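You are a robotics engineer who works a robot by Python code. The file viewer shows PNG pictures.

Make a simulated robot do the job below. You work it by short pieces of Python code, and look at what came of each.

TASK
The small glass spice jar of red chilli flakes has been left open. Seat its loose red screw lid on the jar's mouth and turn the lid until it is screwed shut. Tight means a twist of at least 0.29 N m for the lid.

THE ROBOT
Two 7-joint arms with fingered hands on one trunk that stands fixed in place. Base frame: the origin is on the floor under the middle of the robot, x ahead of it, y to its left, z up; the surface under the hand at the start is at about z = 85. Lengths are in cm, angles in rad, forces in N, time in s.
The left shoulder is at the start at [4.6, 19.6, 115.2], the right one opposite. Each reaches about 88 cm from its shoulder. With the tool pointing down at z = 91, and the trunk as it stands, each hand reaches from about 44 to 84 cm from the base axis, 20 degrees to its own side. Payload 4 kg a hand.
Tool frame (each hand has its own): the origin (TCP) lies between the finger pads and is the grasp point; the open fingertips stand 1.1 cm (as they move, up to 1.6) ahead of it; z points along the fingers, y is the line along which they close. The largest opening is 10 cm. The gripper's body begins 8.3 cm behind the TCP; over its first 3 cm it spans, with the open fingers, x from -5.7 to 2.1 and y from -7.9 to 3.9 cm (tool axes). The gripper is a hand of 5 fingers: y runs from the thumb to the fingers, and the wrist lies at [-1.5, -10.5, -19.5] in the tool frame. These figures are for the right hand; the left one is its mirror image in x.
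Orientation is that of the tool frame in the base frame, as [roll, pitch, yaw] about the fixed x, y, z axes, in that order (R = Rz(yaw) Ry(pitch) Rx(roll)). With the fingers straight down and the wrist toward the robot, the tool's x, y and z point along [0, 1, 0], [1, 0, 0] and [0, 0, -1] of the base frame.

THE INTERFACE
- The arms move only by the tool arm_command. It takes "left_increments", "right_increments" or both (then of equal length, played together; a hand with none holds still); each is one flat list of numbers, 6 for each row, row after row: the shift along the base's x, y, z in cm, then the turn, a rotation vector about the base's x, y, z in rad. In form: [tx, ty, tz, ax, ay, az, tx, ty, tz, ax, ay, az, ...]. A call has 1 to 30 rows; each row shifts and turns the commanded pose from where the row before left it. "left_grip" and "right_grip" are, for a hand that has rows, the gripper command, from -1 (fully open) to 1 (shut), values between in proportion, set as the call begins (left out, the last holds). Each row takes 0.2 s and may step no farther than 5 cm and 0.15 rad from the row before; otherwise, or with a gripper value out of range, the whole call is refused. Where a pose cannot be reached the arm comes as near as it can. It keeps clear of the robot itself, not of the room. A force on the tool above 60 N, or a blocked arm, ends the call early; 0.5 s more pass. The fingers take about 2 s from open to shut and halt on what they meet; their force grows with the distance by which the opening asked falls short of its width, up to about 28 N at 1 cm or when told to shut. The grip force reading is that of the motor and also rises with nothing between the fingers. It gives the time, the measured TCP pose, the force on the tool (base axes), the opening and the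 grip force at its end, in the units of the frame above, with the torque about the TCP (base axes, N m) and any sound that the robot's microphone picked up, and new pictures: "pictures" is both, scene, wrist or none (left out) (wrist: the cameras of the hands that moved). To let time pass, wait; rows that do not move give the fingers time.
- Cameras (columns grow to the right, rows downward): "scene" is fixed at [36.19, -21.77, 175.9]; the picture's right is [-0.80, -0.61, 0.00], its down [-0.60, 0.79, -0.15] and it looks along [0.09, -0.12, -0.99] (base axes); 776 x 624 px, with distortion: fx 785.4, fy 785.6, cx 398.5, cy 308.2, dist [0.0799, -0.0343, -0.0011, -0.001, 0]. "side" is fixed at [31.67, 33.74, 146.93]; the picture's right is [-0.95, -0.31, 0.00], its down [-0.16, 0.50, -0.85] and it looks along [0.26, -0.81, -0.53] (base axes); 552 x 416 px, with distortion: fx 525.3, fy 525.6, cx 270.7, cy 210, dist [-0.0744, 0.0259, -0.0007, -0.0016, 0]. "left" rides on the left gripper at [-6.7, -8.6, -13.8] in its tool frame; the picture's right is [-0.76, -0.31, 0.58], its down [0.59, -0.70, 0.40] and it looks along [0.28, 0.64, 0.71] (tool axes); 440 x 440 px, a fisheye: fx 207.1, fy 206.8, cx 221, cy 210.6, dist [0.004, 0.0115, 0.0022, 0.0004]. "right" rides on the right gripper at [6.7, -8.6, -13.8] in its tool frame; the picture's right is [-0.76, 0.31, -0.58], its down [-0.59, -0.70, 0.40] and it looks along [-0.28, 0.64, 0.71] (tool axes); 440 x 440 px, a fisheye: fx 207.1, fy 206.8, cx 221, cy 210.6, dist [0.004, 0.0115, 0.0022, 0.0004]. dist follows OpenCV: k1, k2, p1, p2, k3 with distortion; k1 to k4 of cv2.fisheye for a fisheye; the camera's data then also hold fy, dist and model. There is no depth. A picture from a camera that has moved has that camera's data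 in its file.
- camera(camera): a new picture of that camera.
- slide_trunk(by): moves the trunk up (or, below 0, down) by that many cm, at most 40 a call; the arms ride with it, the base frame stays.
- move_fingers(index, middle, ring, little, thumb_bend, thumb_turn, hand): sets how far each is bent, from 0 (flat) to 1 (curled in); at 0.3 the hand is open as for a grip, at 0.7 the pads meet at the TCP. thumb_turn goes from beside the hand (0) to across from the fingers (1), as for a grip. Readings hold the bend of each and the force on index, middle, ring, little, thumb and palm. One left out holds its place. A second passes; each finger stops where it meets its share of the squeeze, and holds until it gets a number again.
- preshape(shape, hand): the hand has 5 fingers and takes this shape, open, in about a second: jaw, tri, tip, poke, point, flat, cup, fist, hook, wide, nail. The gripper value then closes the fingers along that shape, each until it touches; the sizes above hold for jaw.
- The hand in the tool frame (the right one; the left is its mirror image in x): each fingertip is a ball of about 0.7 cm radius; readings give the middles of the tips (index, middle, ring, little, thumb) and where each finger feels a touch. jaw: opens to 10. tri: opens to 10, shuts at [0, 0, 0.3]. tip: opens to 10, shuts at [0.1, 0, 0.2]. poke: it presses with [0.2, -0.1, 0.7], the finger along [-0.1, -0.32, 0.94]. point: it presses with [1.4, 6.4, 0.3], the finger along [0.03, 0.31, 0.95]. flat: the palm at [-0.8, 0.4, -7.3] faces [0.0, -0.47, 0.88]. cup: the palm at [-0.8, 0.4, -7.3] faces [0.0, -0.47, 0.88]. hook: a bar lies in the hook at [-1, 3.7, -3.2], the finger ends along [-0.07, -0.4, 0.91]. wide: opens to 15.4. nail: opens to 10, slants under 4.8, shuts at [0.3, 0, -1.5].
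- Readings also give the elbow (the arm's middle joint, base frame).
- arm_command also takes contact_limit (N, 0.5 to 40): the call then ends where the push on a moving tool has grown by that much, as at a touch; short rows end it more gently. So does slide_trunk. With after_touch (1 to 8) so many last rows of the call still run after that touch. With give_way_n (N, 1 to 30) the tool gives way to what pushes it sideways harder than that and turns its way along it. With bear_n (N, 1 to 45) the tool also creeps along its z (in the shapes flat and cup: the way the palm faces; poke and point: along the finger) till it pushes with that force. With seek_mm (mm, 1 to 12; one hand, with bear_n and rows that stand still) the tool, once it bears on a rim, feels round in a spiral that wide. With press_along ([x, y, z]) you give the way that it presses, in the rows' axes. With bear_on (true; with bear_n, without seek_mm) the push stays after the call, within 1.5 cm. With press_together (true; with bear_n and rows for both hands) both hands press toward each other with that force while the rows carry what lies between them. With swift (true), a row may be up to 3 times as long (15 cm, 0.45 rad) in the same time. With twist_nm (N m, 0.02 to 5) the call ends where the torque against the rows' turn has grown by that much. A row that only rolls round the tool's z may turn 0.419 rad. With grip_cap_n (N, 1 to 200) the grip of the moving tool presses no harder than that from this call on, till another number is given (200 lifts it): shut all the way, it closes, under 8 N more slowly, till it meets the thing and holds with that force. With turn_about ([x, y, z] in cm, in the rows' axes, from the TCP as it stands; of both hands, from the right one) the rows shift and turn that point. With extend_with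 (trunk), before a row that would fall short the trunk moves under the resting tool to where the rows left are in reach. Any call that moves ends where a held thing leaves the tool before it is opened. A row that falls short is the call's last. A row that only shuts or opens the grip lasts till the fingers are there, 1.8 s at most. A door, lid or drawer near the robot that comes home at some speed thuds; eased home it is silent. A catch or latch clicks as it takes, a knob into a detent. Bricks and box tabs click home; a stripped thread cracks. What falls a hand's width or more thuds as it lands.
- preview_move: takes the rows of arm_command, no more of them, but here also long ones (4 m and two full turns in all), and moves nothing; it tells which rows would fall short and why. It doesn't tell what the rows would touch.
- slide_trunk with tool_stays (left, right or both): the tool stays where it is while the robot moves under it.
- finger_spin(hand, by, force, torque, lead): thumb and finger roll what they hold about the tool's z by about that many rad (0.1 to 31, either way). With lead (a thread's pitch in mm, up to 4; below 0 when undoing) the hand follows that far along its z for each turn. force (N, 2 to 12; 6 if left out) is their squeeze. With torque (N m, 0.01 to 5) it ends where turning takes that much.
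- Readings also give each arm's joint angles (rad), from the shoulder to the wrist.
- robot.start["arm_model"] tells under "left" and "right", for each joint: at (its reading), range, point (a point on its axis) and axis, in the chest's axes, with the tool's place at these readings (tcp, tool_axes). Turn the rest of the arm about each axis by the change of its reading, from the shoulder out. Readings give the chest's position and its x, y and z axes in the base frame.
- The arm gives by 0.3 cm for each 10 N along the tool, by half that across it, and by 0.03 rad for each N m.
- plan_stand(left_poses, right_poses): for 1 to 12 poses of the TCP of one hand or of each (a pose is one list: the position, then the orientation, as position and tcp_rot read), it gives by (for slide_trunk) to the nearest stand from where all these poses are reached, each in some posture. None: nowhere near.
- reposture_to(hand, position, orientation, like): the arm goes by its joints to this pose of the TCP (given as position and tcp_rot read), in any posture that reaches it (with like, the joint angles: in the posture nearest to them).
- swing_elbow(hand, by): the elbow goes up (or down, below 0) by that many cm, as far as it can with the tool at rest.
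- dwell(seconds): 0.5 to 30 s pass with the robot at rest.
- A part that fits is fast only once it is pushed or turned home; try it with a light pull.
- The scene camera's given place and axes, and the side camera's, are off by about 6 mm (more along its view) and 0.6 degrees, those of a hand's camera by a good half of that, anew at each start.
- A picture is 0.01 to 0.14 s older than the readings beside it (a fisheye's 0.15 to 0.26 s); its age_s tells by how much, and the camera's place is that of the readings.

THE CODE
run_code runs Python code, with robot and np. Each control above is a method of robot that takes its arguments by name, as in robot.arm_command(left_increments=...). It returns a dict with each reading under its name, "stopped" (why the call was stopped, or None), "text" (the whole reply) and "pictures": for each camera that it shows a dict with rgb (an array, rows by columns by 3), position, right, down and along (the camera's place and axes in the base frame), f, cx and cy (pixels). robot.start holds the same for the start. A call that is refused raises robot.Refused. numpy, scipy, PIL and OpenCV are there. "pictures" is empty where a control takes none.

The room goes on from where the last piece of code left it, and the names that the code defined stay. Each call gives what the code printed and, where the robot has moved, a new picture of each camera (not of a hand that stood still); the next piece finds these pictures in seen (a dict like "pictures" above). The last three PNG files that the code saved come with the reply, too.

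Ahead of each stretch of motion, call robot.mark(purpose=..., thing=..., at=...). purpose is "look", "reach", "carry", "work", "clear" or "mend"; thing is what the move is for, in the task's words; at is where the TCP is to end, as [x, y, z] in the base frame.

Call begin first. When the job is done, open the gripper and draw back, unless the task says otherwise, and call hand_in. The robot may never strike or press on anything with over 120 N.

Request:
begin()

```text
The code runs in /workdir/runs/start0.
time_s: 0.0
left_position: [60.37, -1.97, 111.61]
left_tcp_rot: [-3.141, -0.001, 1.572]
left_contact_force: [0.0, 0.2, 0.0]
left_moment: [0.02, -0.03, 0.0]
left_grip_width: 9.98
left_grasp_force: 0.0
left_shape: jaw
left_bend: [0.3, 0.3, 0.3, 0.3, 0.3, 0.98]
left_finger forces: [0.0, 0.0, 0.1, 0.0, 0.0, 0.0]
left_fingertips: [[-0.63, 5.53, -0.02], [1.07, 5.67, 0.37], [2.87, 5.74, -0.03], [4.31, 5.39, -2.07], [-0.01, -5.8, 0.26]]
left_joint angles: [1.407, 0.038, -0.679, 1.517, 0.476, -2.009, 0.759]
left_elbow: [38.53, 18.83, 108.86]
right_position: [36.87, -40.98, 111.29]
right_tcp_rot: [3.14, 0.001, 1.572]
right_contact_force: [-0.2, 0.0, 0.4]
right_moment: [0.0, -0.01, -0.04]
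right_grip_width: 10.03
right_grasp_force: 0.1
right_shape: jaw
right_bend: [0.3, 0.3, 0.3, 0.3, 0.3, 0.98]
right_finger forces: [0.0, 0.1, 0.0, 0.1, 0.0, 0.1]
right_fingertips: [[0.56, 5.48, -0.02], [-1.06, 5.73, 0.35], [-2.72, 5.67, 0.01], [-4.26, 5.28, -2.08], [0.01, -5.91, 0.37]]
right_joint angles: [0.775, 2.178, -0.492, 2.213, 1.892, -0.901, 0.36]
right_elbow: [-5.06, -48.48, 130.82]
trunk travel left (down, up): [-35.0, 39.7]
chest position: [2.56, 0.03, 115.35]
chest axes: [[0.9962, -0.0001, -0.0866], [0.0001, 1.0, 0.0001], [0.0866, -0.0002, 0.9962]]
at 0 s; pictures: scene, right, left, side
```

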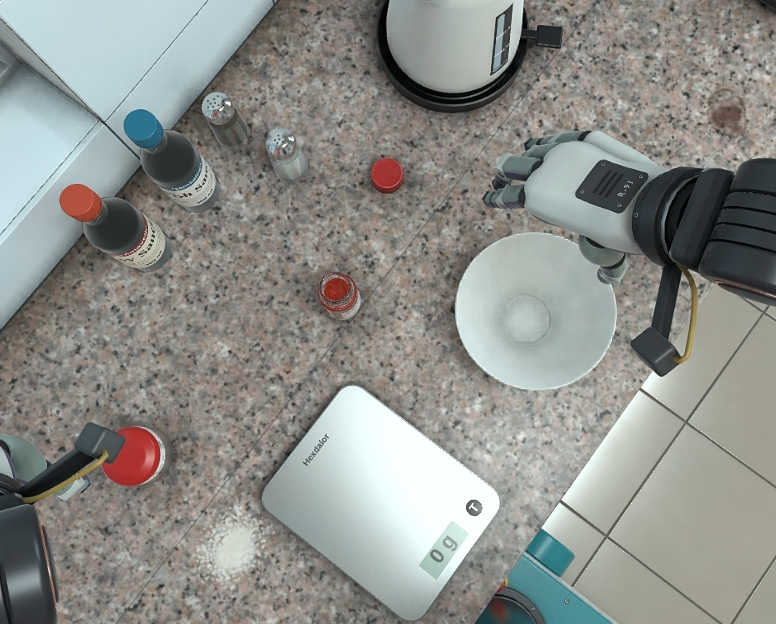

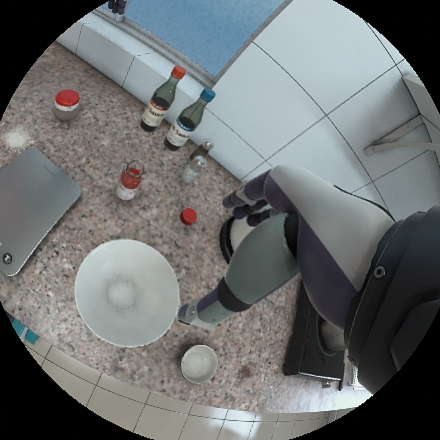

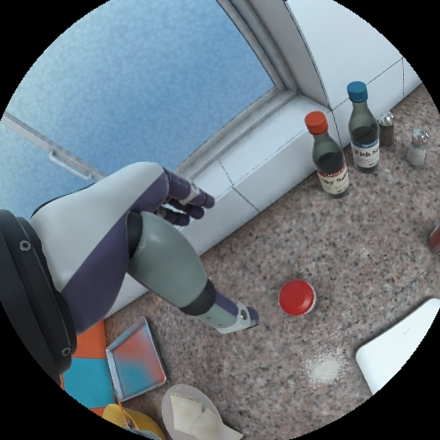

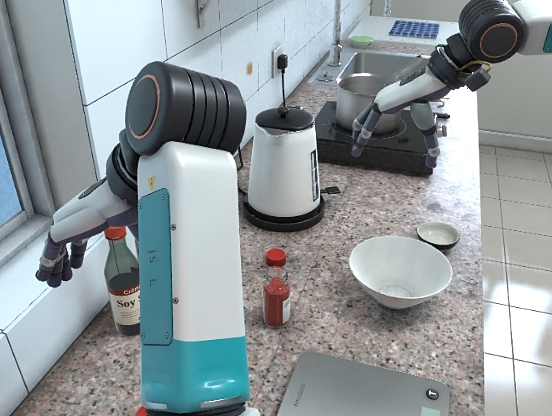

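```python
import cv2, json
from PIL import Image
st=robot.start
print(st.keys())
P=st['pictures']
for k,v in P.items(): print(k,{a:(b if a!='rgb' else b.shape) for a,b in v.items()})
print(json.dumps(st['arm_model'],default=lambda o:np.array(o).tolist()))
def crop(pic,x0,y0,x1,y1,s,name):
    im=Image.fromarray(np.asarray(pic['rgb']).astype(np.uint8)).crop((x0,y0,x1,y1)).resize(((x1-x0)*s,(y1-y0)*s),Image.BICUBIC); im.save(name)
crop(P['scene'],300,140,420,340,6,'a.png')
crop(P['side'],240,230,320,340,9,'b.png')
crop(P['right'],100,140,220,240,8,'c.png')
```

```text
dict_keys(['stopped', 'text', 'time_s', 'left_position', 'left_tcp_rot', 'left_contact_force', 'left_moment', 'left_grip_width', 'left_grasp_force', 'left_shape', 'left_bend', 'left_finger forces', 'left_fingertips', 'left_joint angles', 'left_elbow', 'right_position', 'right_tcp_rot', 'right_contact_force', 'right_moment', 'right_grip_width', 'right_grasp_force', 'right_shape', 'right_bend', 'right_finger forces', 'right_fingertips', 'right_joint angles', 'right_elbow', 'trunk travel left (down, up)', 'chest position', 'chest axes', 'pictures', 'arm_model'])
scene {'position': array([ 36.19, -21.77, 175.9 ]), 'right': array([-0.7958, -0.6056,  0.    ]), 'down': array([-0.599 ,  0.7871, -0.147 ]), 'along': array([ 0.089 , -0.117 , -0.9891]), 'f': 785.4, 'cx': 398.5, 'cy': 308.2, 'fy': 785.6, 'dist': array([ 0.0799, -0.0343, -0.0011, -0.001 ,  0.    ]), 'model': 'radial', 'age_s': 0.017, 'rgb': (624, 776, 3)}
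right {'position': array([ 28.04, -34.24, 125.09]), 'right': array([ 0.3072, -0.7575,  0.576 ]), 'down': array([-0.7033, -0.5885, -0.3989]), 'along': array([ 0.6412, -0.2826, -0.7135]), 'f': 207.1, 'cx': 221.0, 'cy': 210.6, 'fy': 206.8, 'dist': array([0.004 , 0.0115, 0.0022, 0.0004]), 'model': 'fisheye', 'age_s': 0.216, 'rgb': (440, 440, 3)}
left {'position': array([ 51.83,  -8.55, 125.57]), 'right': array([-0.3055, -0.7571, -0.5774]), 'down': array([-0.7032,  0.5883, -0.3994]), 'along': array([ 0.6421,  0.284 , -0.7121]), 'f': 207.1, 'cx': 221.0, 'cy': 210.6, 'fy': 206.8, 'dist': array([0.004 , 0.0115, 0.0022, 0.0004]), 'model': 'fisheye', 'age_s': 0.256, 'rgb': (440, 440, 3)}
side {'position': array([ 31.67,  33.74, 146.93]), 'right': array([-0.9515, -0.3078,  0.    ]), 'down': array([-0.1617,  0.4999, -0.8509]), 'along': array([ 0.2619, -0.8095, -0.5254]), 'f': 525.3, 'cx': 270.7, 'cy': 210.0, 'fy': 525.6, 'dist': array([-0.0744,  0.0259, -0.0007, -0.0016,  0.    ]), 'model': 'radial', 'age_s': 0.043, 'rgb': (416, 552, 3)}
{"left": {"at": [1.40604, 0.03857, -0.67823, 1.51617, 0.47613, -2.0087, 0.75992], "range": [[-1.15192, 2.96706], [-0.40143, 2.56563], [-2.56563, 2.56563], [0.03491, 2.51327], [-2.86234, 2.86234], [-2.00713, 2.00713], [-3.00197, 3.00197]], "point": [[1.96, 12.54, 0.02], [1.96, 19.64, 0.02], [12.11, 20.03, -1.66], [36.25, 19.05, -3.26], [41.3, 12.95, 3.76], [45.71, -0.49, 20.01], [49.39, -0.49, 15.92]], "axis": [[0.0, -1.0, 0.0001], [0.1636, 0.0001, 0.9865], [-0.9858, -0.0386, 0.1635], [-0.073, -0.7782, -0.6238], [-0.205, 0.6238, -0.7542], [-0.5122, -0.725, -0.4605], [-0.6685, -0.0001, 0.7438]], "slides": [false, false, false, false, false, false, false], "tcp": [57.87, -1.98, 1.49], "tool_axes": [[-0.0002, 1.0, 0.0], [0.9963, 0.0002, 0.0862], [0.0862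, 0.0, -0.9963]]}, "right": {"at": [0.77493, 2.17817, -0.49236, 2.21238, 1.89281, -0.90007, 0.35884], "range": [[-1.15192, 2.96706], [-0.40143, 2.56563], [-2.56563, 2.56563], [0.03491, 2.51327], [-2.86234, 2.86234], [-2.00713, 2.00713], [-3.00197, 3.00197]], "point": [[1.96, -12.5, 0.03], [1.95, -19.6, 0.03], [-2.16, -28.06, 4.23], [-9.02, -48.6, 15.06], [1.39, -48.3, 16.95], [22.09, -42.37, 17.56], [25.77, -42.37, 13.47]], "axis": [[0.0, -1.0, 0.0001], [-0.7142, -0.0001, -0.7], [-0.3995, -0.8211, 0.4077], [-0.169, 0.5031, 0.8476], [0.9609, 0.2753, 0.0281], [0.2614, -0.9363, 0.2345], [0.6685, 0.0004, -0.7437]], "slides": [false, false, false, false, false, false, false], "tcp": [34.26, -40.86, -0.95], "tool_axes": [[-0.0002, 1.0, 0.0003], [0.9963, 0.0002, 0.0863], [0.0863, 0.0003, -0.9963]]}}
at 0 s; pictures: a.png, b.png, c.png
```

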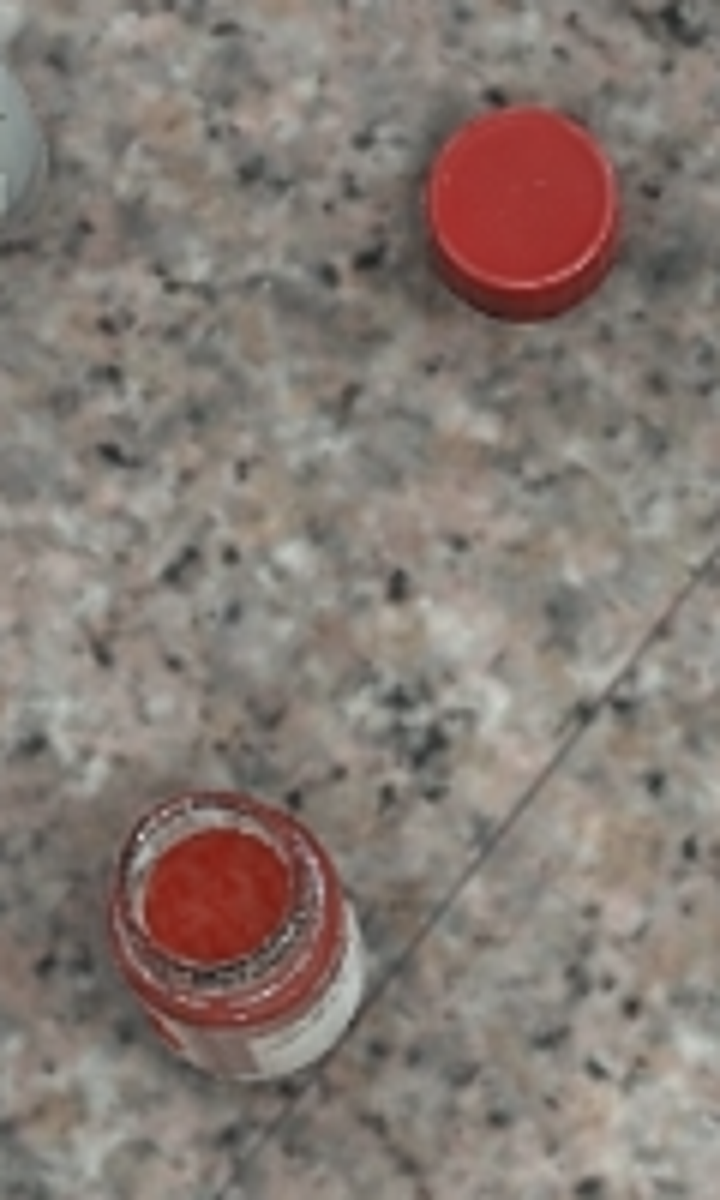

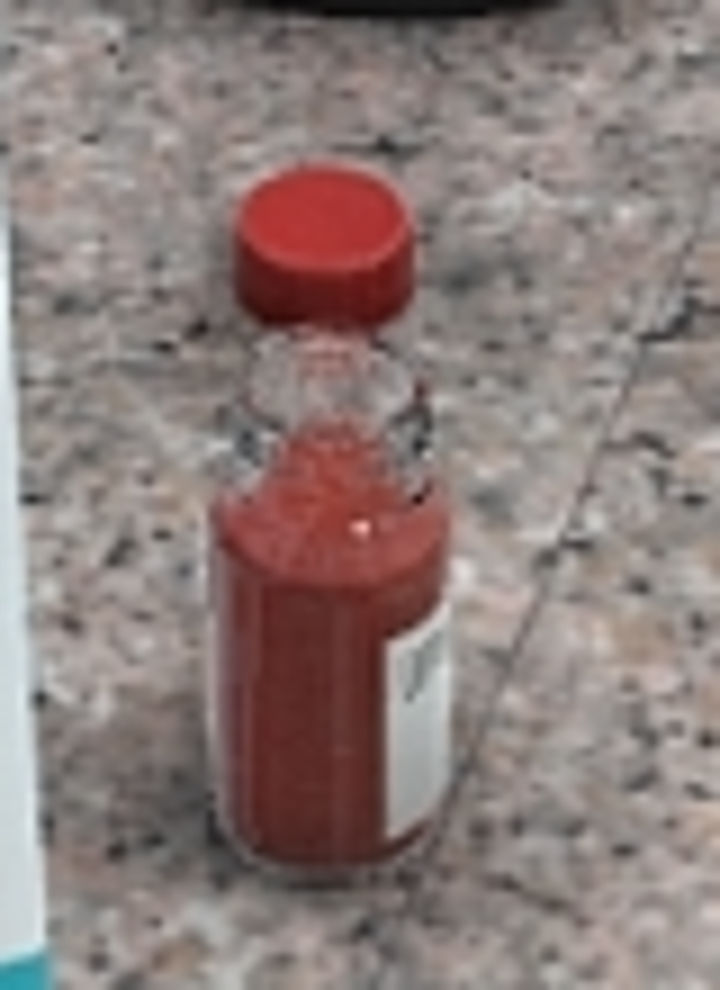

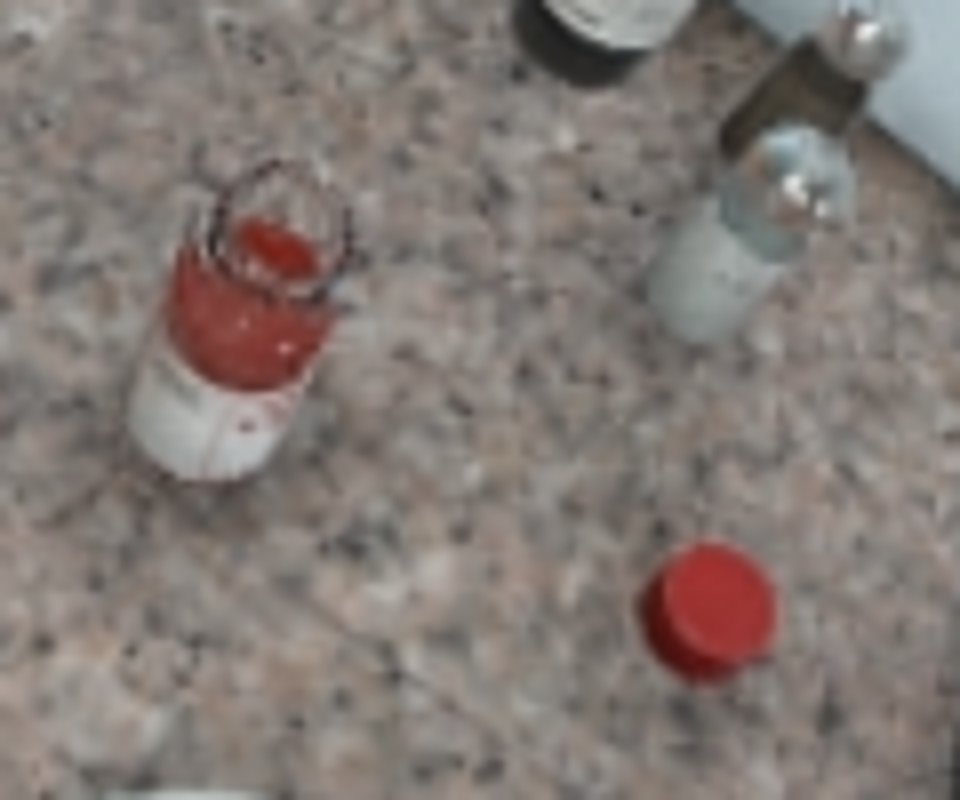

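```python
from scipy.spatial.transform import Rotation as Rot
from scipy.optimize import least_squares
def KD(p):
    return np.array([[p['f'],0,p['cx']],[0,p.get('fy',p['f']),p['cy']],[0,0,1.]]),np.array(p['dist'],float)
def CR(p):
    M=np.array([p['right'],p['down'],p['along']],float); U,S,Vt=np.linalg.svd(M); return U@Vt
def ray(p,u,v):
    K,D=KD(p); pt=np.array([[[u,v]]],float)
    if p['model']=='fisheye': n=cv2.fisheye.undistortPoints(pt,K,D)[0,0]
    else: n=cv2.undistortPoints(pt,K,D)[0,0]
    d=CR(p).T@np.array([n[0],n[1],1.]); return np.array(p['position'],float),d/np.linalg.norm(d)
def proj(p,X):
    X=np.atleast_2d(np.array(X,float)); K,D=KD(p); Xc=(X-np.array(p['position']))@CR(p).T
    if p['model']=='fisheye':
        r=np.hypot(Xc[:,0],Xc[:,1]); th=np.arctan2(r,Xc[:,2]); td=th*(1+D[0]*th**2+D[1]*th**4+D[2]*th**6+D[3]*th**8)
        return np.c_[K[0,0]*td*Xc[:,0]/r+K[0,2],K[1,1]*td*Xc[:,1]/r+K[1,2]]
    return cv2.projectPoints(Xc.reshape(-1,1,3),np.zeros(3),np.zeros(3),K,D)[0].reshape(-1,2)
def onz(p,u,v,z):
    o,d=ray(p,u,v); return o+d*(z-o[2])/d[2]
def tri(obs):
    A=np.zeros((3,3));b=np.zeros(3);rs=[]
    for p,u,v in obs:
        o,d=ray(p,u,v);M=np.eye(3)-np.outer(d,d);A+=M;b+=M@o;rs.append((o,M))
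    X=np.linalg.solve(A,b); return X.round(2),[round(float(np.linalg.norm(M@(X-o))),2) for o,M in rs]
def cp(x0,y0,s,u,v): return x0+(u+.5)/s-.5,y0+(v+.5)/s-.5
S,D_,Rr,L=P['scene'],P['side'],P['right'],P['left']
a=(S,*cp(300,140,6,523,197));b=(D_,*cp(240,230,9,324,216));c=(Rr,*cp(100,140,8,719,602))
print('lid top',tri([a,b,c]),tri([a,b]),tri([a,c]),tri([b,c]))
a=(S,*cp(300,140,6,217,885));b=(D_,*cp(240,230,9,335,380));c=(Rr,*cp(100,140,8,282,230))
print('jar mouth',tri([a,b,c]),tri([a,b]),tri([a,c]),tri([b,c]))
for n,(u,v),z in [('salt top',(281,141),93),('pepper top',(217,106),93),('blue cap',(142,127),104),('red cap',(79,201),104),('bowl c',(536,311),92),('bowl edge',(456,311),92),('kettle base',(453,110),86),('kettle base',(380,50),86),('kettle base',(525,60),86),('other jar',(133,456),92),('scale',(352,385),87),('scale',(262,497),87),('scale',(500,497),87),('scale',(415,620),87),('sill',(103,122),90),('edge',(640,392),85)]:
    print(n,onz(S,u,v,z).round(1))
print('salt',tri([(S,281,141),(Rr,200,163),(L,421,135)]))
print('pepper',tri([(S,217,106),(Rr,208,144),(L,388,118)]))
print('blue',tri([(S,141,125),(Rr,208,93),(L,357,88)]))
print('red',tri([(S,78,200),(Rr,179,70),(L,316,119)]))
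print('other jar',tri([(S,131,456),(Rr,67,98),(L,296,297)]))
print('T',tri([(S,474,508),(D_,430,397),(Rr,7,259)]))
```

```text
lid top (array([ 55.23, -43.32,  87.34]), [0.87, 0.38, 0.76]) (array([ 55.51, -44.29,  86.6 ]), [0.41, 0.41]) (array([ 54.69, -43.17,  88.1 ]), [0.77, 0.77]) (array([ 55.18, -42.59,  87.68]), [0.32, 0.32])
jar mouth (array([ 50.28, -28.47,  95.44]), [0.7, 0.49, 0.51]) (array([ 50.52, -29.09,  94.82]), [0.45, 0.45]) (array([ 49.55, -28.6 ,  96.56]), [0.45, 0.45]) (array([ 50.44, -28.03,  95.5 ]), [0.29, 0.29])
salt top [ 65.1 -38.5  93. ]
pepper top [ 73.1 -37.4  93. ]
blue cap [ 72.4 -29.4 104. ]
red cap [ 72.4 -20.3 104. ]
bowl c [ 31.8 -40.4  92. ]
bowl edge [ 38.6 -35.2  92. ]
kettle base [ 53.6 -55.4  86. ]
kettle base [ 65.1 -56.1  86. ]
kettle base [ 50.4 -65.6  86. ]
other jar [56.3 -2.6 92. ]
scale [ 43.1 -22.2  87. ]
scale [43.4 -6.5 87. ]
scale [ 22.6 -22.3  87. ]
scale [22.3 -6.5 87. ]
sill [ 83.3 -28.6  90. ]
edge [ 16.5 -41.5  85. ]
salt (array([ 65.83, -38.02,  92.04]), [0.8, 0.57, 0.45])
pepper (array([ 73.65, -36.76,  92.24]), [0.78, 0.57, 0.31])
blue (array([ 72.84, -28.65, 104.42]), [0.86, 0.58, 0.66])
red (array([ 72.69, -19.61, 104.6 ]), [0.8, 0.35, 0.7])
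other jar (array([57.41, -1.43, 90.33]), [0.85, 0.15, 0.82])
T (array([ 24.85, -18.95,  86.76]), [1.01, 0.43, 0.67])
at 0 s; pictures: none, as the robot has not moved
```

```python
def ortho(p,z,x0,x1,y0,y1,res):
    xs=np.arange(x0,x1,res);ys=np.arange(y0,y1,res)
    X,Y=np.meshgrid(xs,ys,indexing='ij')
    W=np.c_[X.ravel(),Y.ravel(),np.full(X.size,z)]
    uv=proj(p,W).astype(np.float32)
    Xc=(W-np.array(p['position']))@CR(p).T
    ang=np.arctan2(np.hypot(Xc[:,0],Xc[:,1]),Xc[:,2])
    uv[ang>(1.05 if p['model']=='fisheye' else 0.7)]=-10
    uv=uv.reshape(*X.shape,2)
    return cv2.remap(np.asarray(p['rgb']).astype(np.uint8),uv[...,0],uv[...,1],cv2.INTER_CUBIC)
ims=[ortho(p,85,15,85,-65,15,0.15)[::-1,::-1] for p in (S,D_,Rr,L)]
Image.fromarray(np.vstack([np.hstack(ims[:2]),np.hstack(ims[2:])])).save('a.png')
```

```text
at 0 s; pictures: a.png
```

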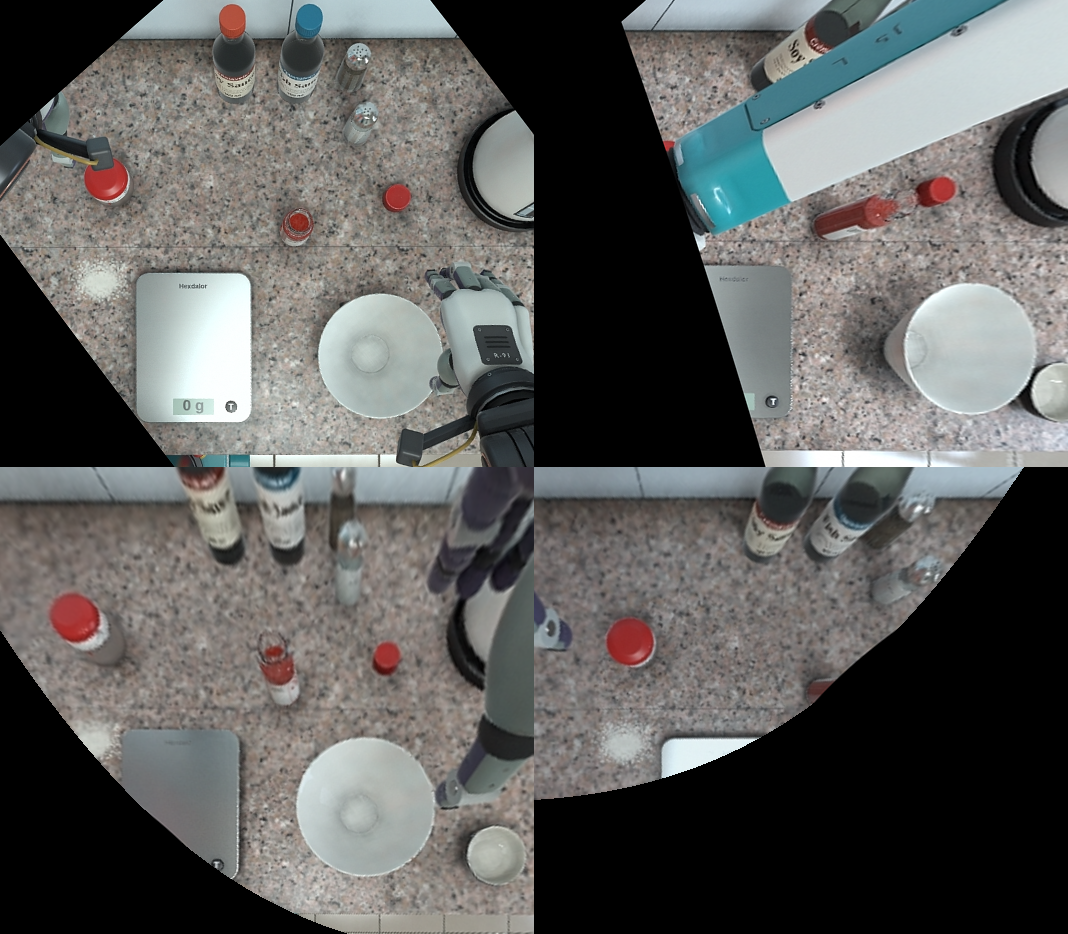

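```python
def gray(im):
    g=cv2.cvtColor(im,cv2.COLOR_RGB2GRAY).astype(np.float32)
    return cv2.GaussianBlur(g,(0,0),1.2)-cv2.GaussianBlur(g,(0,0),7)
def match(pa,pb,z=85,box=(18,79,-65,15),res=0.12,hw=18,sr=20,step=20,thr=0.62):
    A=ortho(pa,z,*box,res);B=ortho(pb,z,*box,res);ga,gb=gray(A),gray(B);out=[]
    for i in range(hw+sr,A.shape[0]-hw-sr,step):
        for j in range(hw+sr,A.shape[1]-hw-sr,step):
            ta=A[i-hw:i+hw+1,j-hw:j+hw+1].astype(float)
            if ta.sum(2).min()<5 or B[i-hw:i+hw+1,j-hw:j+hw+1].sum(2).min()<5: continue
            t=ga[i-hw:i+hw+1,j-hw:j+hw+1]
            # counter only: every sub block speckled, colour like the counter
            sb=[t[a:a+9,b:b+9].std() for a in range(0,2*hw-7,9) for b in range(0,2*hw-7,9)]
            lo=cv2.GaussianBlur(ta,(0,0),4)
            if min(sb)<2.5 or lo.reshape(-1,3).std(0).max()>13: continue
            r=cv2.matchTemplate(gb[i-hw-sr:i+hw+sr+1,j-hw-sr:j+hw+sr+1],t,cv2.TM_CCOEFF_NORMED)
            k=np.unravel_index(r.argmax(),r.shape)
            if r.max()<thr or min(k)==0 or max(k)==2*sr: continue
            f=lambda a,b,c:0.5*(a-c)/(a-2*b+c)
            di=k[0]-sr+f(r[k[0]-1,k[1]],r[k],r[k[0]+1,k[1]]);dj=k[1]-sr+f(r[k[0],k[1]-1],r[k],r[k[0],k[1]+1])
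            Xa=[box[0]+i*res,box[2]+j*res,z];Xb=[Xa[0]+di*res,Xa[1]+dj*res,z]
            out.append(np.r_[proj(pa,Xa)[0],proj(pb,Xb)[0],di*res,dj*res,r.max()])
    return np.array(out)
def rays(p,uv):
    K,D=KD(p); pt=np.array(uv,float).reshape(-1,1,2)
    n=(cv2.fisheye.undistortPoints(pt,K,D) if p['model']=='fisheye' else cv2.undistortPoints(pt,K,D)).reshape(-1,2)
    d=np.c_[n,np.ones(len(n))]; return d/np.linalg.norm(d,axis=1)[:,None]
NAMES=['scene','side','right','left']
CAL={n:np.zeros(6) for n in NAMES}; ZT=85.
def fix(p,name,cal=None):
    c=(CAL if cal is None else cal)[name]; R0=CR(p); q=dict(p)
    q['position']=np.array(p['position'])+R0.T@c[:3]
    R1=Rot.from_rotvec(c[3:]).as_matrix().T@R0
    q['right'],q['down'],q['along']=R1; return q
PAIRS=[]
def addpair(pa,na,pb,nb,**k):
    m=match(fix(pa,na),fix(pb,nb),z=ZT,**k)
    if len(m)<5: print(na,nb,'few',len(m)); return
    print(na,nb,len(m),np.median(m[:,4:],0).round(2),m[:,4:6].std(0).round(2))
    PAIRS.append((pa,na,rays(pa,m[:,:2]),pb,nb,rays(pb,m[:,2:4])))
def ba(verbose=True):
    global ZT
    def un(x): return {n:x[6*i:6*i+6] for i,n in enumerate(NAMES)},x[24]
    def hit(p,d,z):
        w=d@CR(p);o=np.array(p['position']);return o+w*((z-o[2])/w[:,2])[:,None]
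    def parts(x):
        cal,z=un(x)
        return [(hit(fix(pa,na,cal),da,z)-hit(fix(pb,nb,cal),db,z))[:,:2].ravel() for pa,na,da,pb,nb,db in PAIRS]
    def res(x):
        cal,z=un(x); r=np.concatenate(parts(x))/0.08
        r=np.sign(r)*np.sqrt(2*np.log1p(r*r/2))
        pr=[cal[n]/(np.array([.35,.35,.6,.007,.007,.007])*(1 if n in('scene','side') else .55)) for n in NAMES]
        return np.r_[r,np.concatenate(pr),(z-85)/1.0]
    x0=np.r_[np.concatenate([CAL[n] for n in NAMES]),ZT]
    def res0(x):
        cal,z=un(x); r=np.concatenate(parts(x))/0.3
        r=np.sign(r)*np.sqrt(2*(np.sqrt(1+r*r)-1))
        return np.r_[r,res(x)[-25:]]
    x0=least_squares(res0,x0,x_scale=np.r_[[1,1,1,.02,.02,.02]*4,1]).x
    s=least_squares(res,x0,x_scale=np.r_[[1,1,1,.02,.02,.02]*4,1])
    cal,ZT=un(s.x); CAL.update(cal)
    sd=np.sqrt(np.diag(np.linalg.inv(s.jac.T@s.jac)))
    for i,n in enumerate(NAMES): print(n,CAL[n][:3].round(2),np.degrees(CAL[n][3:]).round(2),'sd',sd[6*i:6*i+3].round(2))
    print('ZT',round(ZT,2),sd[24].round(2),'resid',[float(np.median(abs(r)).round(3)) for r in parts(s.x)])
for pb,nb in((D_,'side'),(Rr,'right'),(L,'left')): addpair(S,'scene',pb,nb)
ba()
PAIRS.clear()
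for pb,nb in((D_,'side'),(Rr,'right'),(L,'left')): addpair(S,'scene',pb,nb,sr=6)
ba()
Sf,Df,Rf,Lf=fix(S,'scene'),fix(D_,'side'),fix(Rr,'right'),fix(L,'left')
a=(Sf,*cp(300,140,6,523,197));b=(Df,*cp(240,230,9,324,216));c=(Rf,*cp(100,140,8,719,602))
print('lid top',tri([a,b,c]))
a=(Sf,*cp(300,140,6,217,885));b=(Df,*cp(240,230,9,335,380));c=(Rf,*cp(100,140,8,282,230))
print('jar mouth',tri([a,b,c]))
```

```text
scene side 97 [0.76 0.45 0.95] [0.16 0.15]
scene right 215 [0.69 1.25 0.92] [0.22 0.26]
scene left 136 [0.93 1.41 0.96] [0.1  0.12]
scene [-0.88  0.24  0.21] [-0.27 -0.34  0.22] sd [0.19 0.2  0.3 ]
side [-0.01  0.15  0.24] [-0.24 -0.12 -0.1 ] sd [0.2  0.17 0.34]
right [ 0.26  0.04 -0.59] [ 0.24  0.01 -0.16] sd [0.14 0.16 0.19]
left [0.19 0.12 0.21] [0.13 0.28 0.12] sd [0.15 0.13 0.2 ]
ZT 85.27 0.3 resid [0.006, 0.011, 0.007]
scene side 112 [-0.   -0.    0.95] [0.01 0.01]
scene right 219 [-0.   -0.    0.93] [0.03 0.03]
scene left 137 [0.   0.   0.97] [0.02 0.02]
scene [-0.9   0.17  0.23] [-0.33 -0.32  0.21] sd [0.18 0.2  0.3 ]
side [0.03 0.16 0.25] [-0.25 -0.13 -0.1 ] sd [0.2  0.17 0.33]
right [ 0.25  0.06 -0.6 ] [ 0.26 -0.01 -0.15] sd [0.14 0.16 0.18]
left [0.17 0.11 0.2 ] [0.08 0.32 0.15] sd [0.15 0.13 0.2 ]
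ZT 85.29 0.3 resid [0.007, 0.011, 0.007]
lid top (array([ 55.61, -42.76,  86.99]), [0.04, 0.06, 0.09])
jar mouth (array([ 50.65, -27.79,  95.16]), [0.04, 0.11, 0.14])
at 0 s; pictures: none, as the robot has not moved
```

```python
from PIL import ImageDraw
def circ(c,r,n=72,Rm=np.eye(3)):
    t=np.linspace(0,2*np.pi,n); return np.array(c)+(np.c_[r*np.cos(t),r*np.sin(t),0*t])@Rm.T
def view(p,ctr,hw,s,curves=(),pts=()):
    u,v=proj(p,ctr)[0]; x0,y0=int(u-hw),int(v-hw)
    im=Image.fromarray(np.asarray(p['rgb']).astype(np.uint8)).crop((x0,y0,x0+2*hw,y0+2*hw)).resize((2*hw*s,2*hw*s),Image.BICUBIC)
    d=ImageDraw.Draw(im)
    for c in curves:
        q=(proj(p,c)-[x0,y0]+.5)*s-.5
        for a in q[::2]: d.ellipse([a[0]-1,a[1]-1,a[0]+1,a[1]+1],fill=(0,255,0))
    for c in pts:
        a=((proj(p,c)-[x0,y0]+.5)*s-.5)[0]; d.ellipse([a[0]-3,a[1]-3,a[0]+3,a[1]+3],fill=(255,255,0))
    im.info['o']=(x0,y0,s); return im
def row(ims,name):
    W=sum(i.width for i in ims);H=max(i.height for i in ims);o=Image.new('RGB',(W,H));x=0
    for i in ims:o.paste(i,(x,0));x+=i.width
    o.save(name); print(name,[i.info.get('o') for i in ims])
LID=np.array([55.61,-42.76,87.0]);JAR=np.array([50.65,-27.79,95.16])
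cv=[circ(LID,1.8),circ([*LID[:2],ZT],1.8)]
row([view(Sf,LID,25,10,cv),view(Df,LID,18,14,cv),view(Rf,LID,15,16,cv)],'a.png')
cv=[circ(JAR,1.6),circ([*JAR[:2],ZT],2.15),circ([*JAR[:2],92],2.15)]
m=JAR-[0,0,5]
row([view(Sf,m,31,8,cv),view(Df,m,41,7,cv),view(Rf,m,25,10,cv)],'b.png')
```

```text
a.png [(361, 147, 10), (257, 235, 14), (174, 199, 16)]
b.png [(308, 264, 8), (236, 255, 7), (104, 156, 10)]
at 0 s; pictures: a.png, b.png
```

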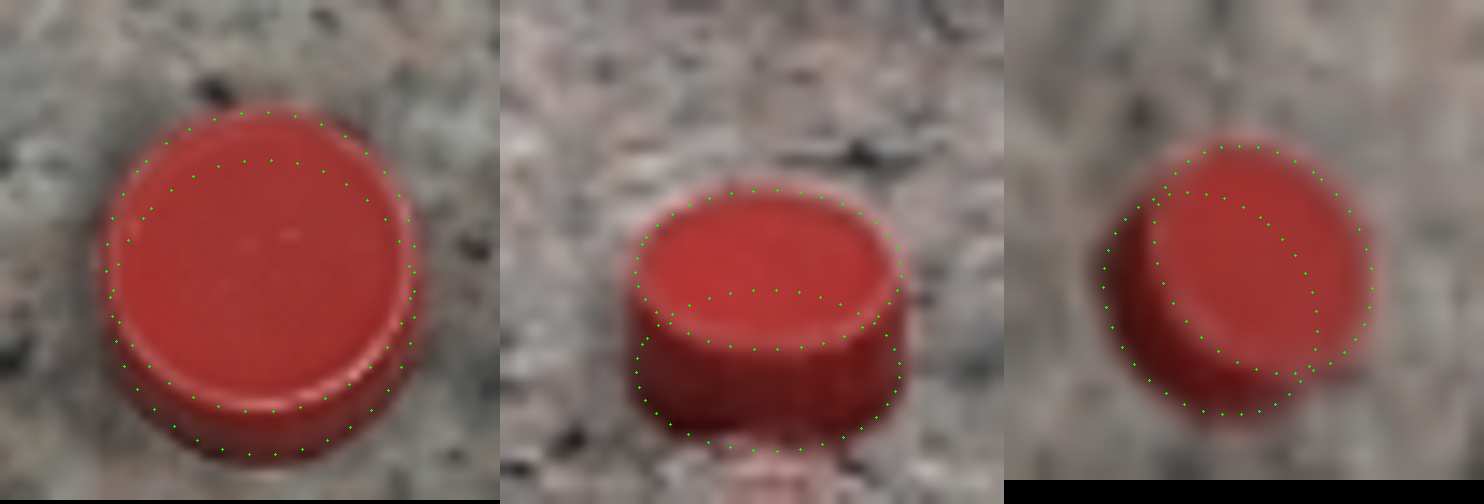

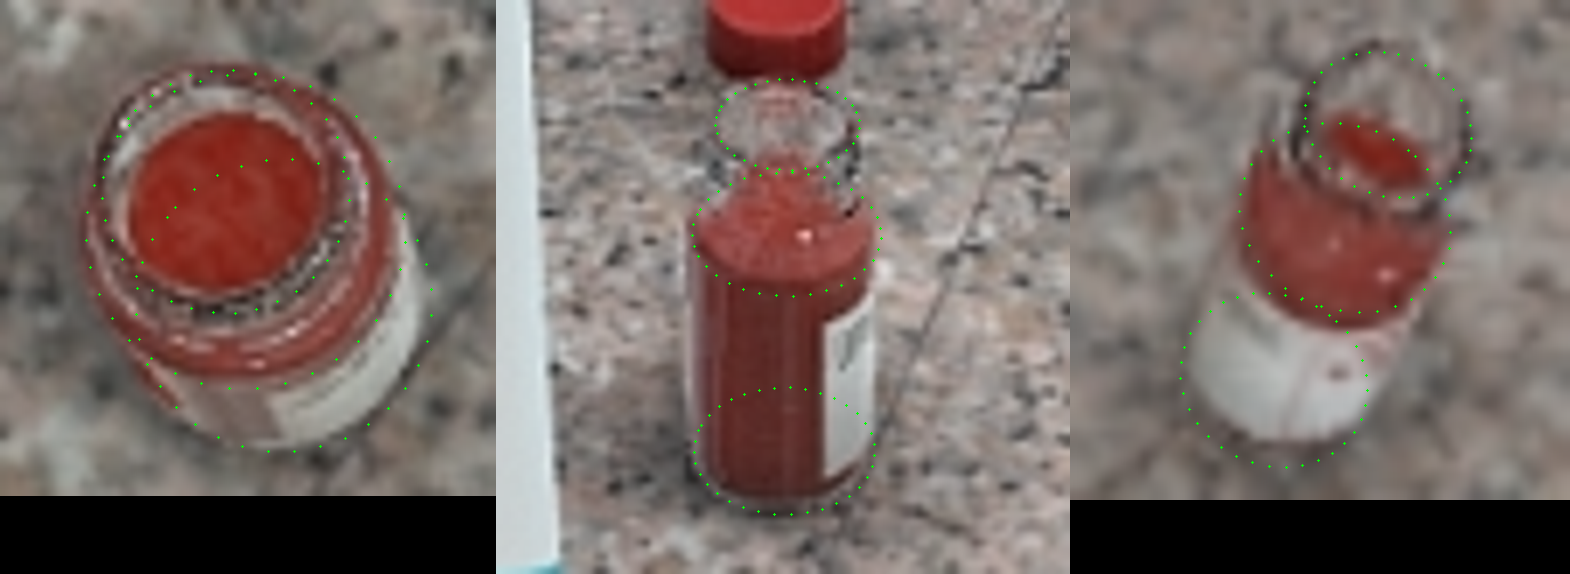

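```python
JAR=np.array([50.72,-27.77,95.16])
def Rof(r,h): return Rot.from_euler('xyz',r[h+'_tcp_rot'])
def pose(r,h): return np.array(r[h+'_position'],float),Rof(r,h)
R0=Rot.from_matrix(np.array([[0,1,0],[1,0,0],[0,0,-1.]]).T)
def Rdown(deg): return Rot.from_euler('z',deg,degrees=True)*R0
def Rside(phi,al):
    f,a=np.radians([phi,al]); z=np.array([np.cos(f)*np.cos(a),np.sin(f)*np.cos(a),-np.sin(a)]); x=np.array([-np.cos(f)*np.sin(a),-np.sin(f)*np.sin(a),-np.cos(a)])
    return Rot.from_matrix(np.c_[x,np.cross(z,x),z])
def inc(ps):
    return [float(v) for (p0,r0),(p1,r1) in zip(ps[:-1],ps[1:]) for v in np.r_[np.array(p1)-np.array(p0),(r1*r0.inv()).as_rotvec()]]
for phi,al in((-90,22),(-75,22),(-105,22)):
    Rl=Rside(phi,al); g=np.array([*JAR[:2],89.8]); z=Rl.apply([0,0,1])
    r=robot.preview_move(left_increments=inc([pose(st,'left'),(g-9*z+[0,0,2],Rl),(g,Rl)]))
    print(phi,al,r['text'],[k for k in r])
ps=[pose(st,'right'),([55.6,-42.8,95],Rdown(0)),([55.6,-42.8,87],Rdown(0)),([55.6,-42.8,99],Rdown(0)),([*JAR[:2],99],Rdown(60))]
print(robot.preview_move(right_increments=inc(ps+[([*JAR[:2],96],Rdown(a)) for a in range(75,200,15)]))['text'])
print(robot.preview_move(right_increments=inc(ps+[([*JAR[:2],96],Rdown(a)) for a in range(60,-180,-15)]))['text'])
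```

```text
-90 22 every row is in reach
left fingertips at the last pose, as now bent (base frame): [[56.3, -28.0, 90.5], [56.5, -27.8, 88.8], [56.6, -26.8, 87.4], [56.2, -24.2, 86.8], [45.0, -28.1, 89.8]] ['stopped', 'text', 'every row is in reach', 'left fingertips at the last pose, as now bent (base frame)', 'pictures']
-75 22 every row is in reach
left fingertips at the last pose, as now bent (base frame): [[56.1, -26.6, 90.5], [56.3, -26.3, 88.8], [56.1, -25.3, 87.4], [55.1, -23.0, 86.8], [45.2, -29.6, 89.8]] ['stopped', 'text', 'every row is in reach', 'left fingertips at the last pose, as now bent (base frame)', 'pictures']
-105 22 every row is in reach
left fingertips at the last pose, as now bent (base frame): [[56.0, -29.4, 90.5], [56.3, -29.2, 88.8], [56.6, -28.3, 87.4], [56.9, -25.8, 86.8], [45.1, -26.6, 89.8]] ['stopped', 'text', 'every row is in reach', 'left fingertips at the last pose, as now bent (base frame)', 'pictures']
every row is in reach
right fingertips at the last pose, as now bent (base frame): [[45.4, -29.7, 96.1], [44.7, -28.1, 95.7], [44.3, -26.4, 96.1], [44.3, -24.9, 98.2], [56.1, -26.2, 95.8]]
right hand would fall short: row 19, 20 (row 19: joint 3, 7 at its end (1 is at the shoulder); short by 0.1 cm and 0.192 rad; another posture of the arm reaches the last pose; with extend_with the robot looks for a place from which the rows are in reach)
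right fingertips at the last pose, as now bent (base frame): [[45.4, -29.7, 96.1], [44.7, -28.1, 95.7], [44.3, -26.4, 96.1], [44.3, -24.9, 98.2], [56.1, -26.2, 95.8]]
at 0 s; pictures: scene, side
```

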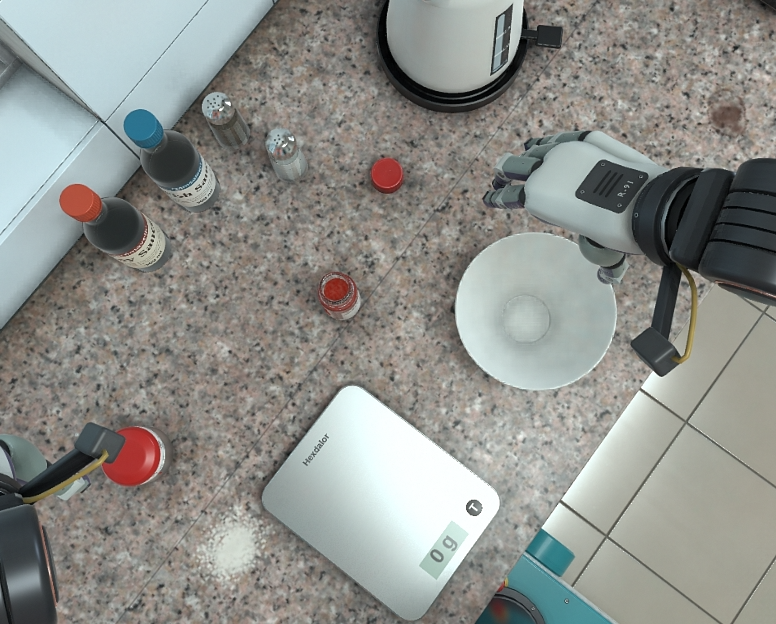

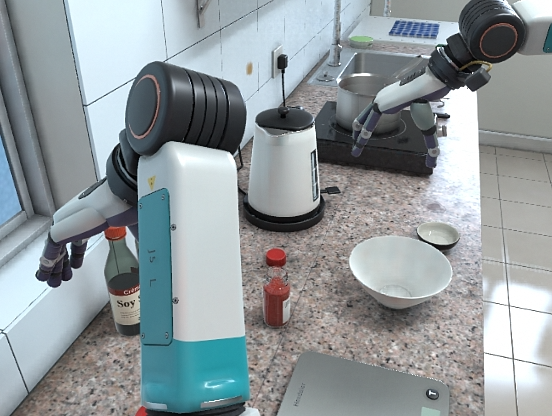

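```python
from scipy.spatial.transform import Slerp
from scipy.interpolate import CubicSpline
def path(ps,n,ease=True):
    Pp=np.array([p for p,_ in ps],float); Rs=Rot.concatenate([r for _,r in ps])
    d=[max(np.linalg.norm(Pp[i+1]-Pp[i])/5,(Rs[i+1]*Rs[i].inv()).magnitude()/.15,1e-3) for i in range(len(ps)-1)]
    s=np.r_[0,np.cumsum(d)];s/=s[-1]
    t=np.linspace(0,1,n+1)
    if ease: t=0.35*t+0.65*(3*t*t-2*t**3)
    t=np.clip(t,0,1)
    Q=CubicSpline(s,Pp,bc_type='natural')(t); RR=Slerp(s,Rs)(t)
    return inc([(Q[i],RR[i]) for i in range(n+1)])
def show(r,hands=('left','right')):
    print('t',r.get('time_s'),'stopped:',r['stopped'])
    for h in hands:
        print(h,*[f"{k[len(h)+1:]}={r[k]}" for k in r if k.startswith(h+'_')],sep=' | ')
    for k in r:
        if not k.startswith(('left_','right_')) and k not in('text','pictures','stopped','time_s','chest axes','trunk travel left (down, up)'): print(k,r[k])
RL=Rside(-90,22)
robot.mark(purpose='reach',thing='red screw lid (right hand) and spice jar (left hand)',at=[55.6,-42.6,94.0])
robot.preshape(shape='tri',hand='right'); r=robot.preshape(shape='tri',hand='left')
Lp=path([pose(r,'left'),([50.75,-18.5,95.0],RL)],14)
Rp=path([pose(r,'right'),([48.5,-42.0,104.5],Rdown(0)),([55.6,-42.6,94.0],Rdown(0))],14)
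r=robot.arm_command(left_increments=Lp,right_increments=Rp,right_grip=-0.3,left_grip=-0.7)
show(r)
```

```text
t 5.5 stopped: stopped in row 12 (left hand): the arm was blocked (forearm on something outside); the commanded pose is now the measured one
left | position=[52.8, -15.49, 99.21] | tcp_rot=[3.101, 0.965, 1.535] | contact_force=[0.0, -0.1, 0.4] | moment=[0.01, 0.03, -0.03] | grip_width=8.57 | grasp_force=0.0 | shape=tri | bend=[0.36, 0.36, 0.93, 0.95, 0.36, 0.98] | finger forces=[0.0, 0.1, 0.0, 0.1, 0.0, 0.1] | fingertips=[[-0.75, 4.87, 0.2], [0.98, 4.99, 0.31], [2.44, -1.74, -4.13], [3.35, -1.61, -4.84], [0.06, -5.0, 0.32]] | joint angles=[0.867, 0.25, -0.848, 1.95, 0.525, -1.112, 1.497] | elbow=[29.78, 25.84, 92.55]
right | position=[53.07, -42.17, 98.53] | tcp_rot=[-3.141, 0.001, 1.572] | contact_force=[-0.2, 0.1, -0.2] | moment=[-0.01, 0.03, 0.02] | grip_width=6.64 | grasp_force=0.1 | shape=tri | bend=[0.43, 0.44, 0.93, 0.96, 0.44, 0.99] | finger forces=[0.0, 0.0, 0.1, 0.0, 0.0, 0.0] | fingertips=[[0.85, 3.91, 0.39], [-0.87, 4.04, 0.42], [-2.37, -1.56, -4.05], [-3.3, -1.65, -4.91], [-0.01, -4.14, 0.38]] | joint angles=[-0.305, 2.002, 0.161, 1.833, 1.58, -0.635, 0.529] | elbow=[12.98, -50.47, 127.91]
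left joints allow a turn about the tool's z of [0.873, -1.92]
right joints allow a turn about the tool's z of [2.967, -2.967]
the left forearm leant on something, up to 56 N 
chest position [2.69, 0.03, 115.4]
hardest press of base, trunk or arm so far 54 N
stops so far 1
stopped in row 12 (left hand) the arm was blocked (forearm on something outside); the commanded pose is now the measured one
at 5 s; hardest press of base, trunk or arm so far: 54 N; pictures: scene, right, left, side
```

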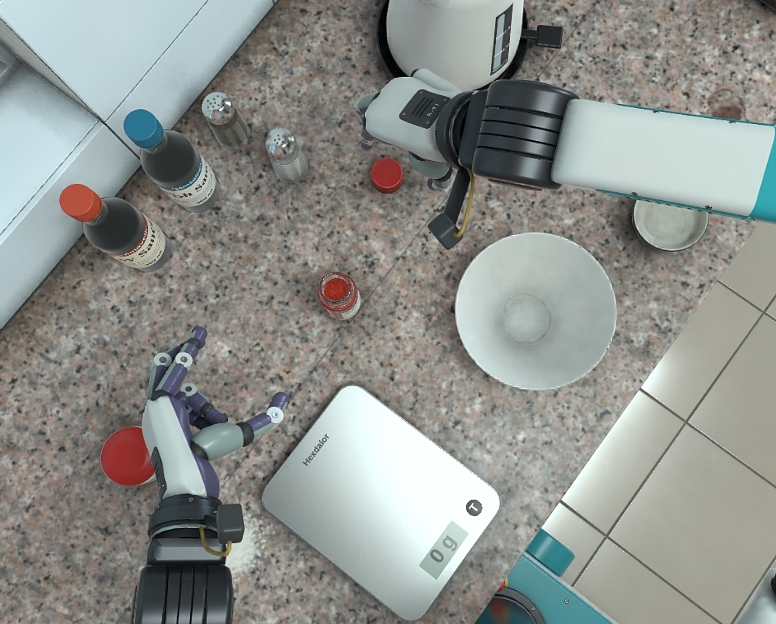

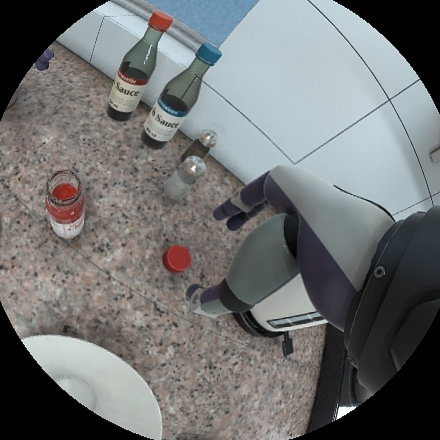

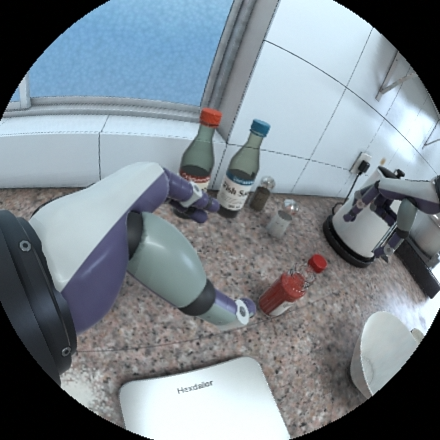

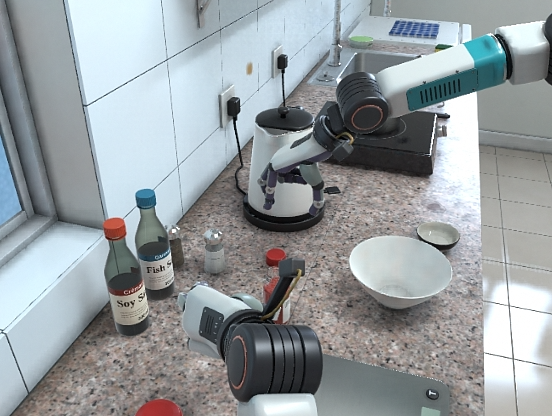

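```python
P1=dict(seen); r1=r
print(r['text'])
def ortho2(p,z,x0,x1,y0,y1,res):
    xs=np.arange(x0,x1,res);ys=np.arange(y0,y1,res)
    X,Y=np.meshgrid(xs,ys,indexing='ij')
    uv=proj(p,np.c_[X.ravel(),Y.ravel(),np.full(X.size,z)]).astype(np.float32).reshape(*X.shape,2)
    return cv2.remap(np.asarray(p['rgb']).astype(np.uint8),uv[...,0],uv[...,1],cv2.INTER_CUBIC)[::-1,::-1].copy()
im=ortho2(Lf,85.2,15,85,-20,60,0.1)
def mk(im,x,y): cv2.circle(im,(int((60-y)/.1),int((85-x)/.1)),8,(0,255,0),2)
mk(im,29.8,25.8)
Image.fromarray(im).save('a.png')
crop(L,0,280,300,440,4,'b.png')
AM=st['arm_model']
def fk(h,q,r):
    m=AM[h];T=np.eye(4);pts=[]
    for i in range(7):
        p=np.array(m['point'][i]);a=np.array(m['axis'][i]);a=a/np.linalg.norm(a)
        pts.append((T@np.r_[p,1])[:3])
        Ri=Rot.from_rotvec(a*(q[i]-m['at'][i])).as_matrix();Ti=np.eye(4);Ti[:3,:3]=Ri;Ti[:3,3]=p-Ri@p;T=T@Ti
    C=np.array(r['chest axes']).T;c=np.array(r['chest position'])
    return c+C@(T@np.r_[m['tcp'],1])[:3],Rot.from_matrix(C@T[:3,:3]@np.array(m['tool_axes']).T),np.array([c+C@p for p in pts])
p,Rm,pts=fk('left',r['left_joint angles'],r);print(p,Rm.as_euler('xyz'),pts.round(1))
```

```text
time_s: 5.5
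left_position: [52.8, -15.49, 99.21]
left_tcp_rot: [3.101, 0.965, 1.535]
left_contact_force: [0.0, -0.1, 0.4]
left_moment: [0.01, 0.03, -0.03]
left_grip_width: 8.57
left_grasp_force: 0.0
left_shape: tri
left_bend: [0.36, 0.36, 0.93, 0.95, 0.36, 0.98]
left_finger forces: [0.0, 0.1, 0.0, 0.1, 0.0, 0.1]
left_fingertips: [[-0.75, 4.87, 0.2], [0.98, 4.99, 0.31], [2.44, -1.74, -4.13], [3.35, -1.61, -4.84], [0.06, -5.0, 0.32]]
left_joint angles: [0.867, 0.25, -0.848, 1.95, 0.525, -1.112, 1.497]
left_elbow: [29.78, 25.84, 92.55]
right_position: [53.07, -42.17, 98.53]
right_tcp_rot: [-3.141, 0.001, 1.572]
right_contact_force: [-0.2, 0.1, -0.2]
right_moment: [-0.01, 0.03, 0.02]
right_grip_width: 6.64
right_grasp_force: 0.1
right_shape: tri
right_bend: [0.43, 0.44, 0.93, 0.96, 0.44, 0.99]
right_finger forces: [0.0, 0.0, 0.1, 0.0, 0.0, 0.0]
right_fingertips: [[0.85, 3.91, 0.39], [-0.87, 4.04, 0.42], [-2.37, -1.56, -4.05], [-3.3, -1.65, -4.91], [-0.01, -4.14, 0.38]]
right_joint angles: [-0.305, 2.002, 0.161, 1.833, 1.58, -0.635, 0.529]
right_elbow: [12.98, -50.47, 127.91]
left joints allow a turn about the tool's z of: [0.873, -1.92]
right joints allow a turn about the tool's z of: [2.967, -2.967]
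the left forearm leant on something, up to 56 N
trunk travel left (down, up): [-35.1, 39.6]
chest position: [2.69, 0.03, 115.4]
chest axes: [[0.9963, -0.0001, -0.0864], [0.0001, 1.0, 0.0], [0.0864, 0.0, 0.9963]]
hardest press of base, trunk or arm so far: 54 N
stops so far: 1
stopped in row 12 (left hand): the arm was blocked (forearm on something outside); the commanded pose is now the measured one
[ 52.88669889 -15.37344647  99.38211568] [3.10028645 0.9662674  1.53567626] [[  4.6  12.6 115.3]
 [  4.6  19.7 115.3]
 [ 11.7  22.2 108.2]
 [ 29.9  25.9  92.7]
 [ 35.6  18.1  96.8]
 [ 42.2   1.5 109. ]
 [ 45.5  -2.1 106.6]]
at 5 s; hardest press of base, trunk or arm so far: 54 N; pictures: a.png, b.png
```

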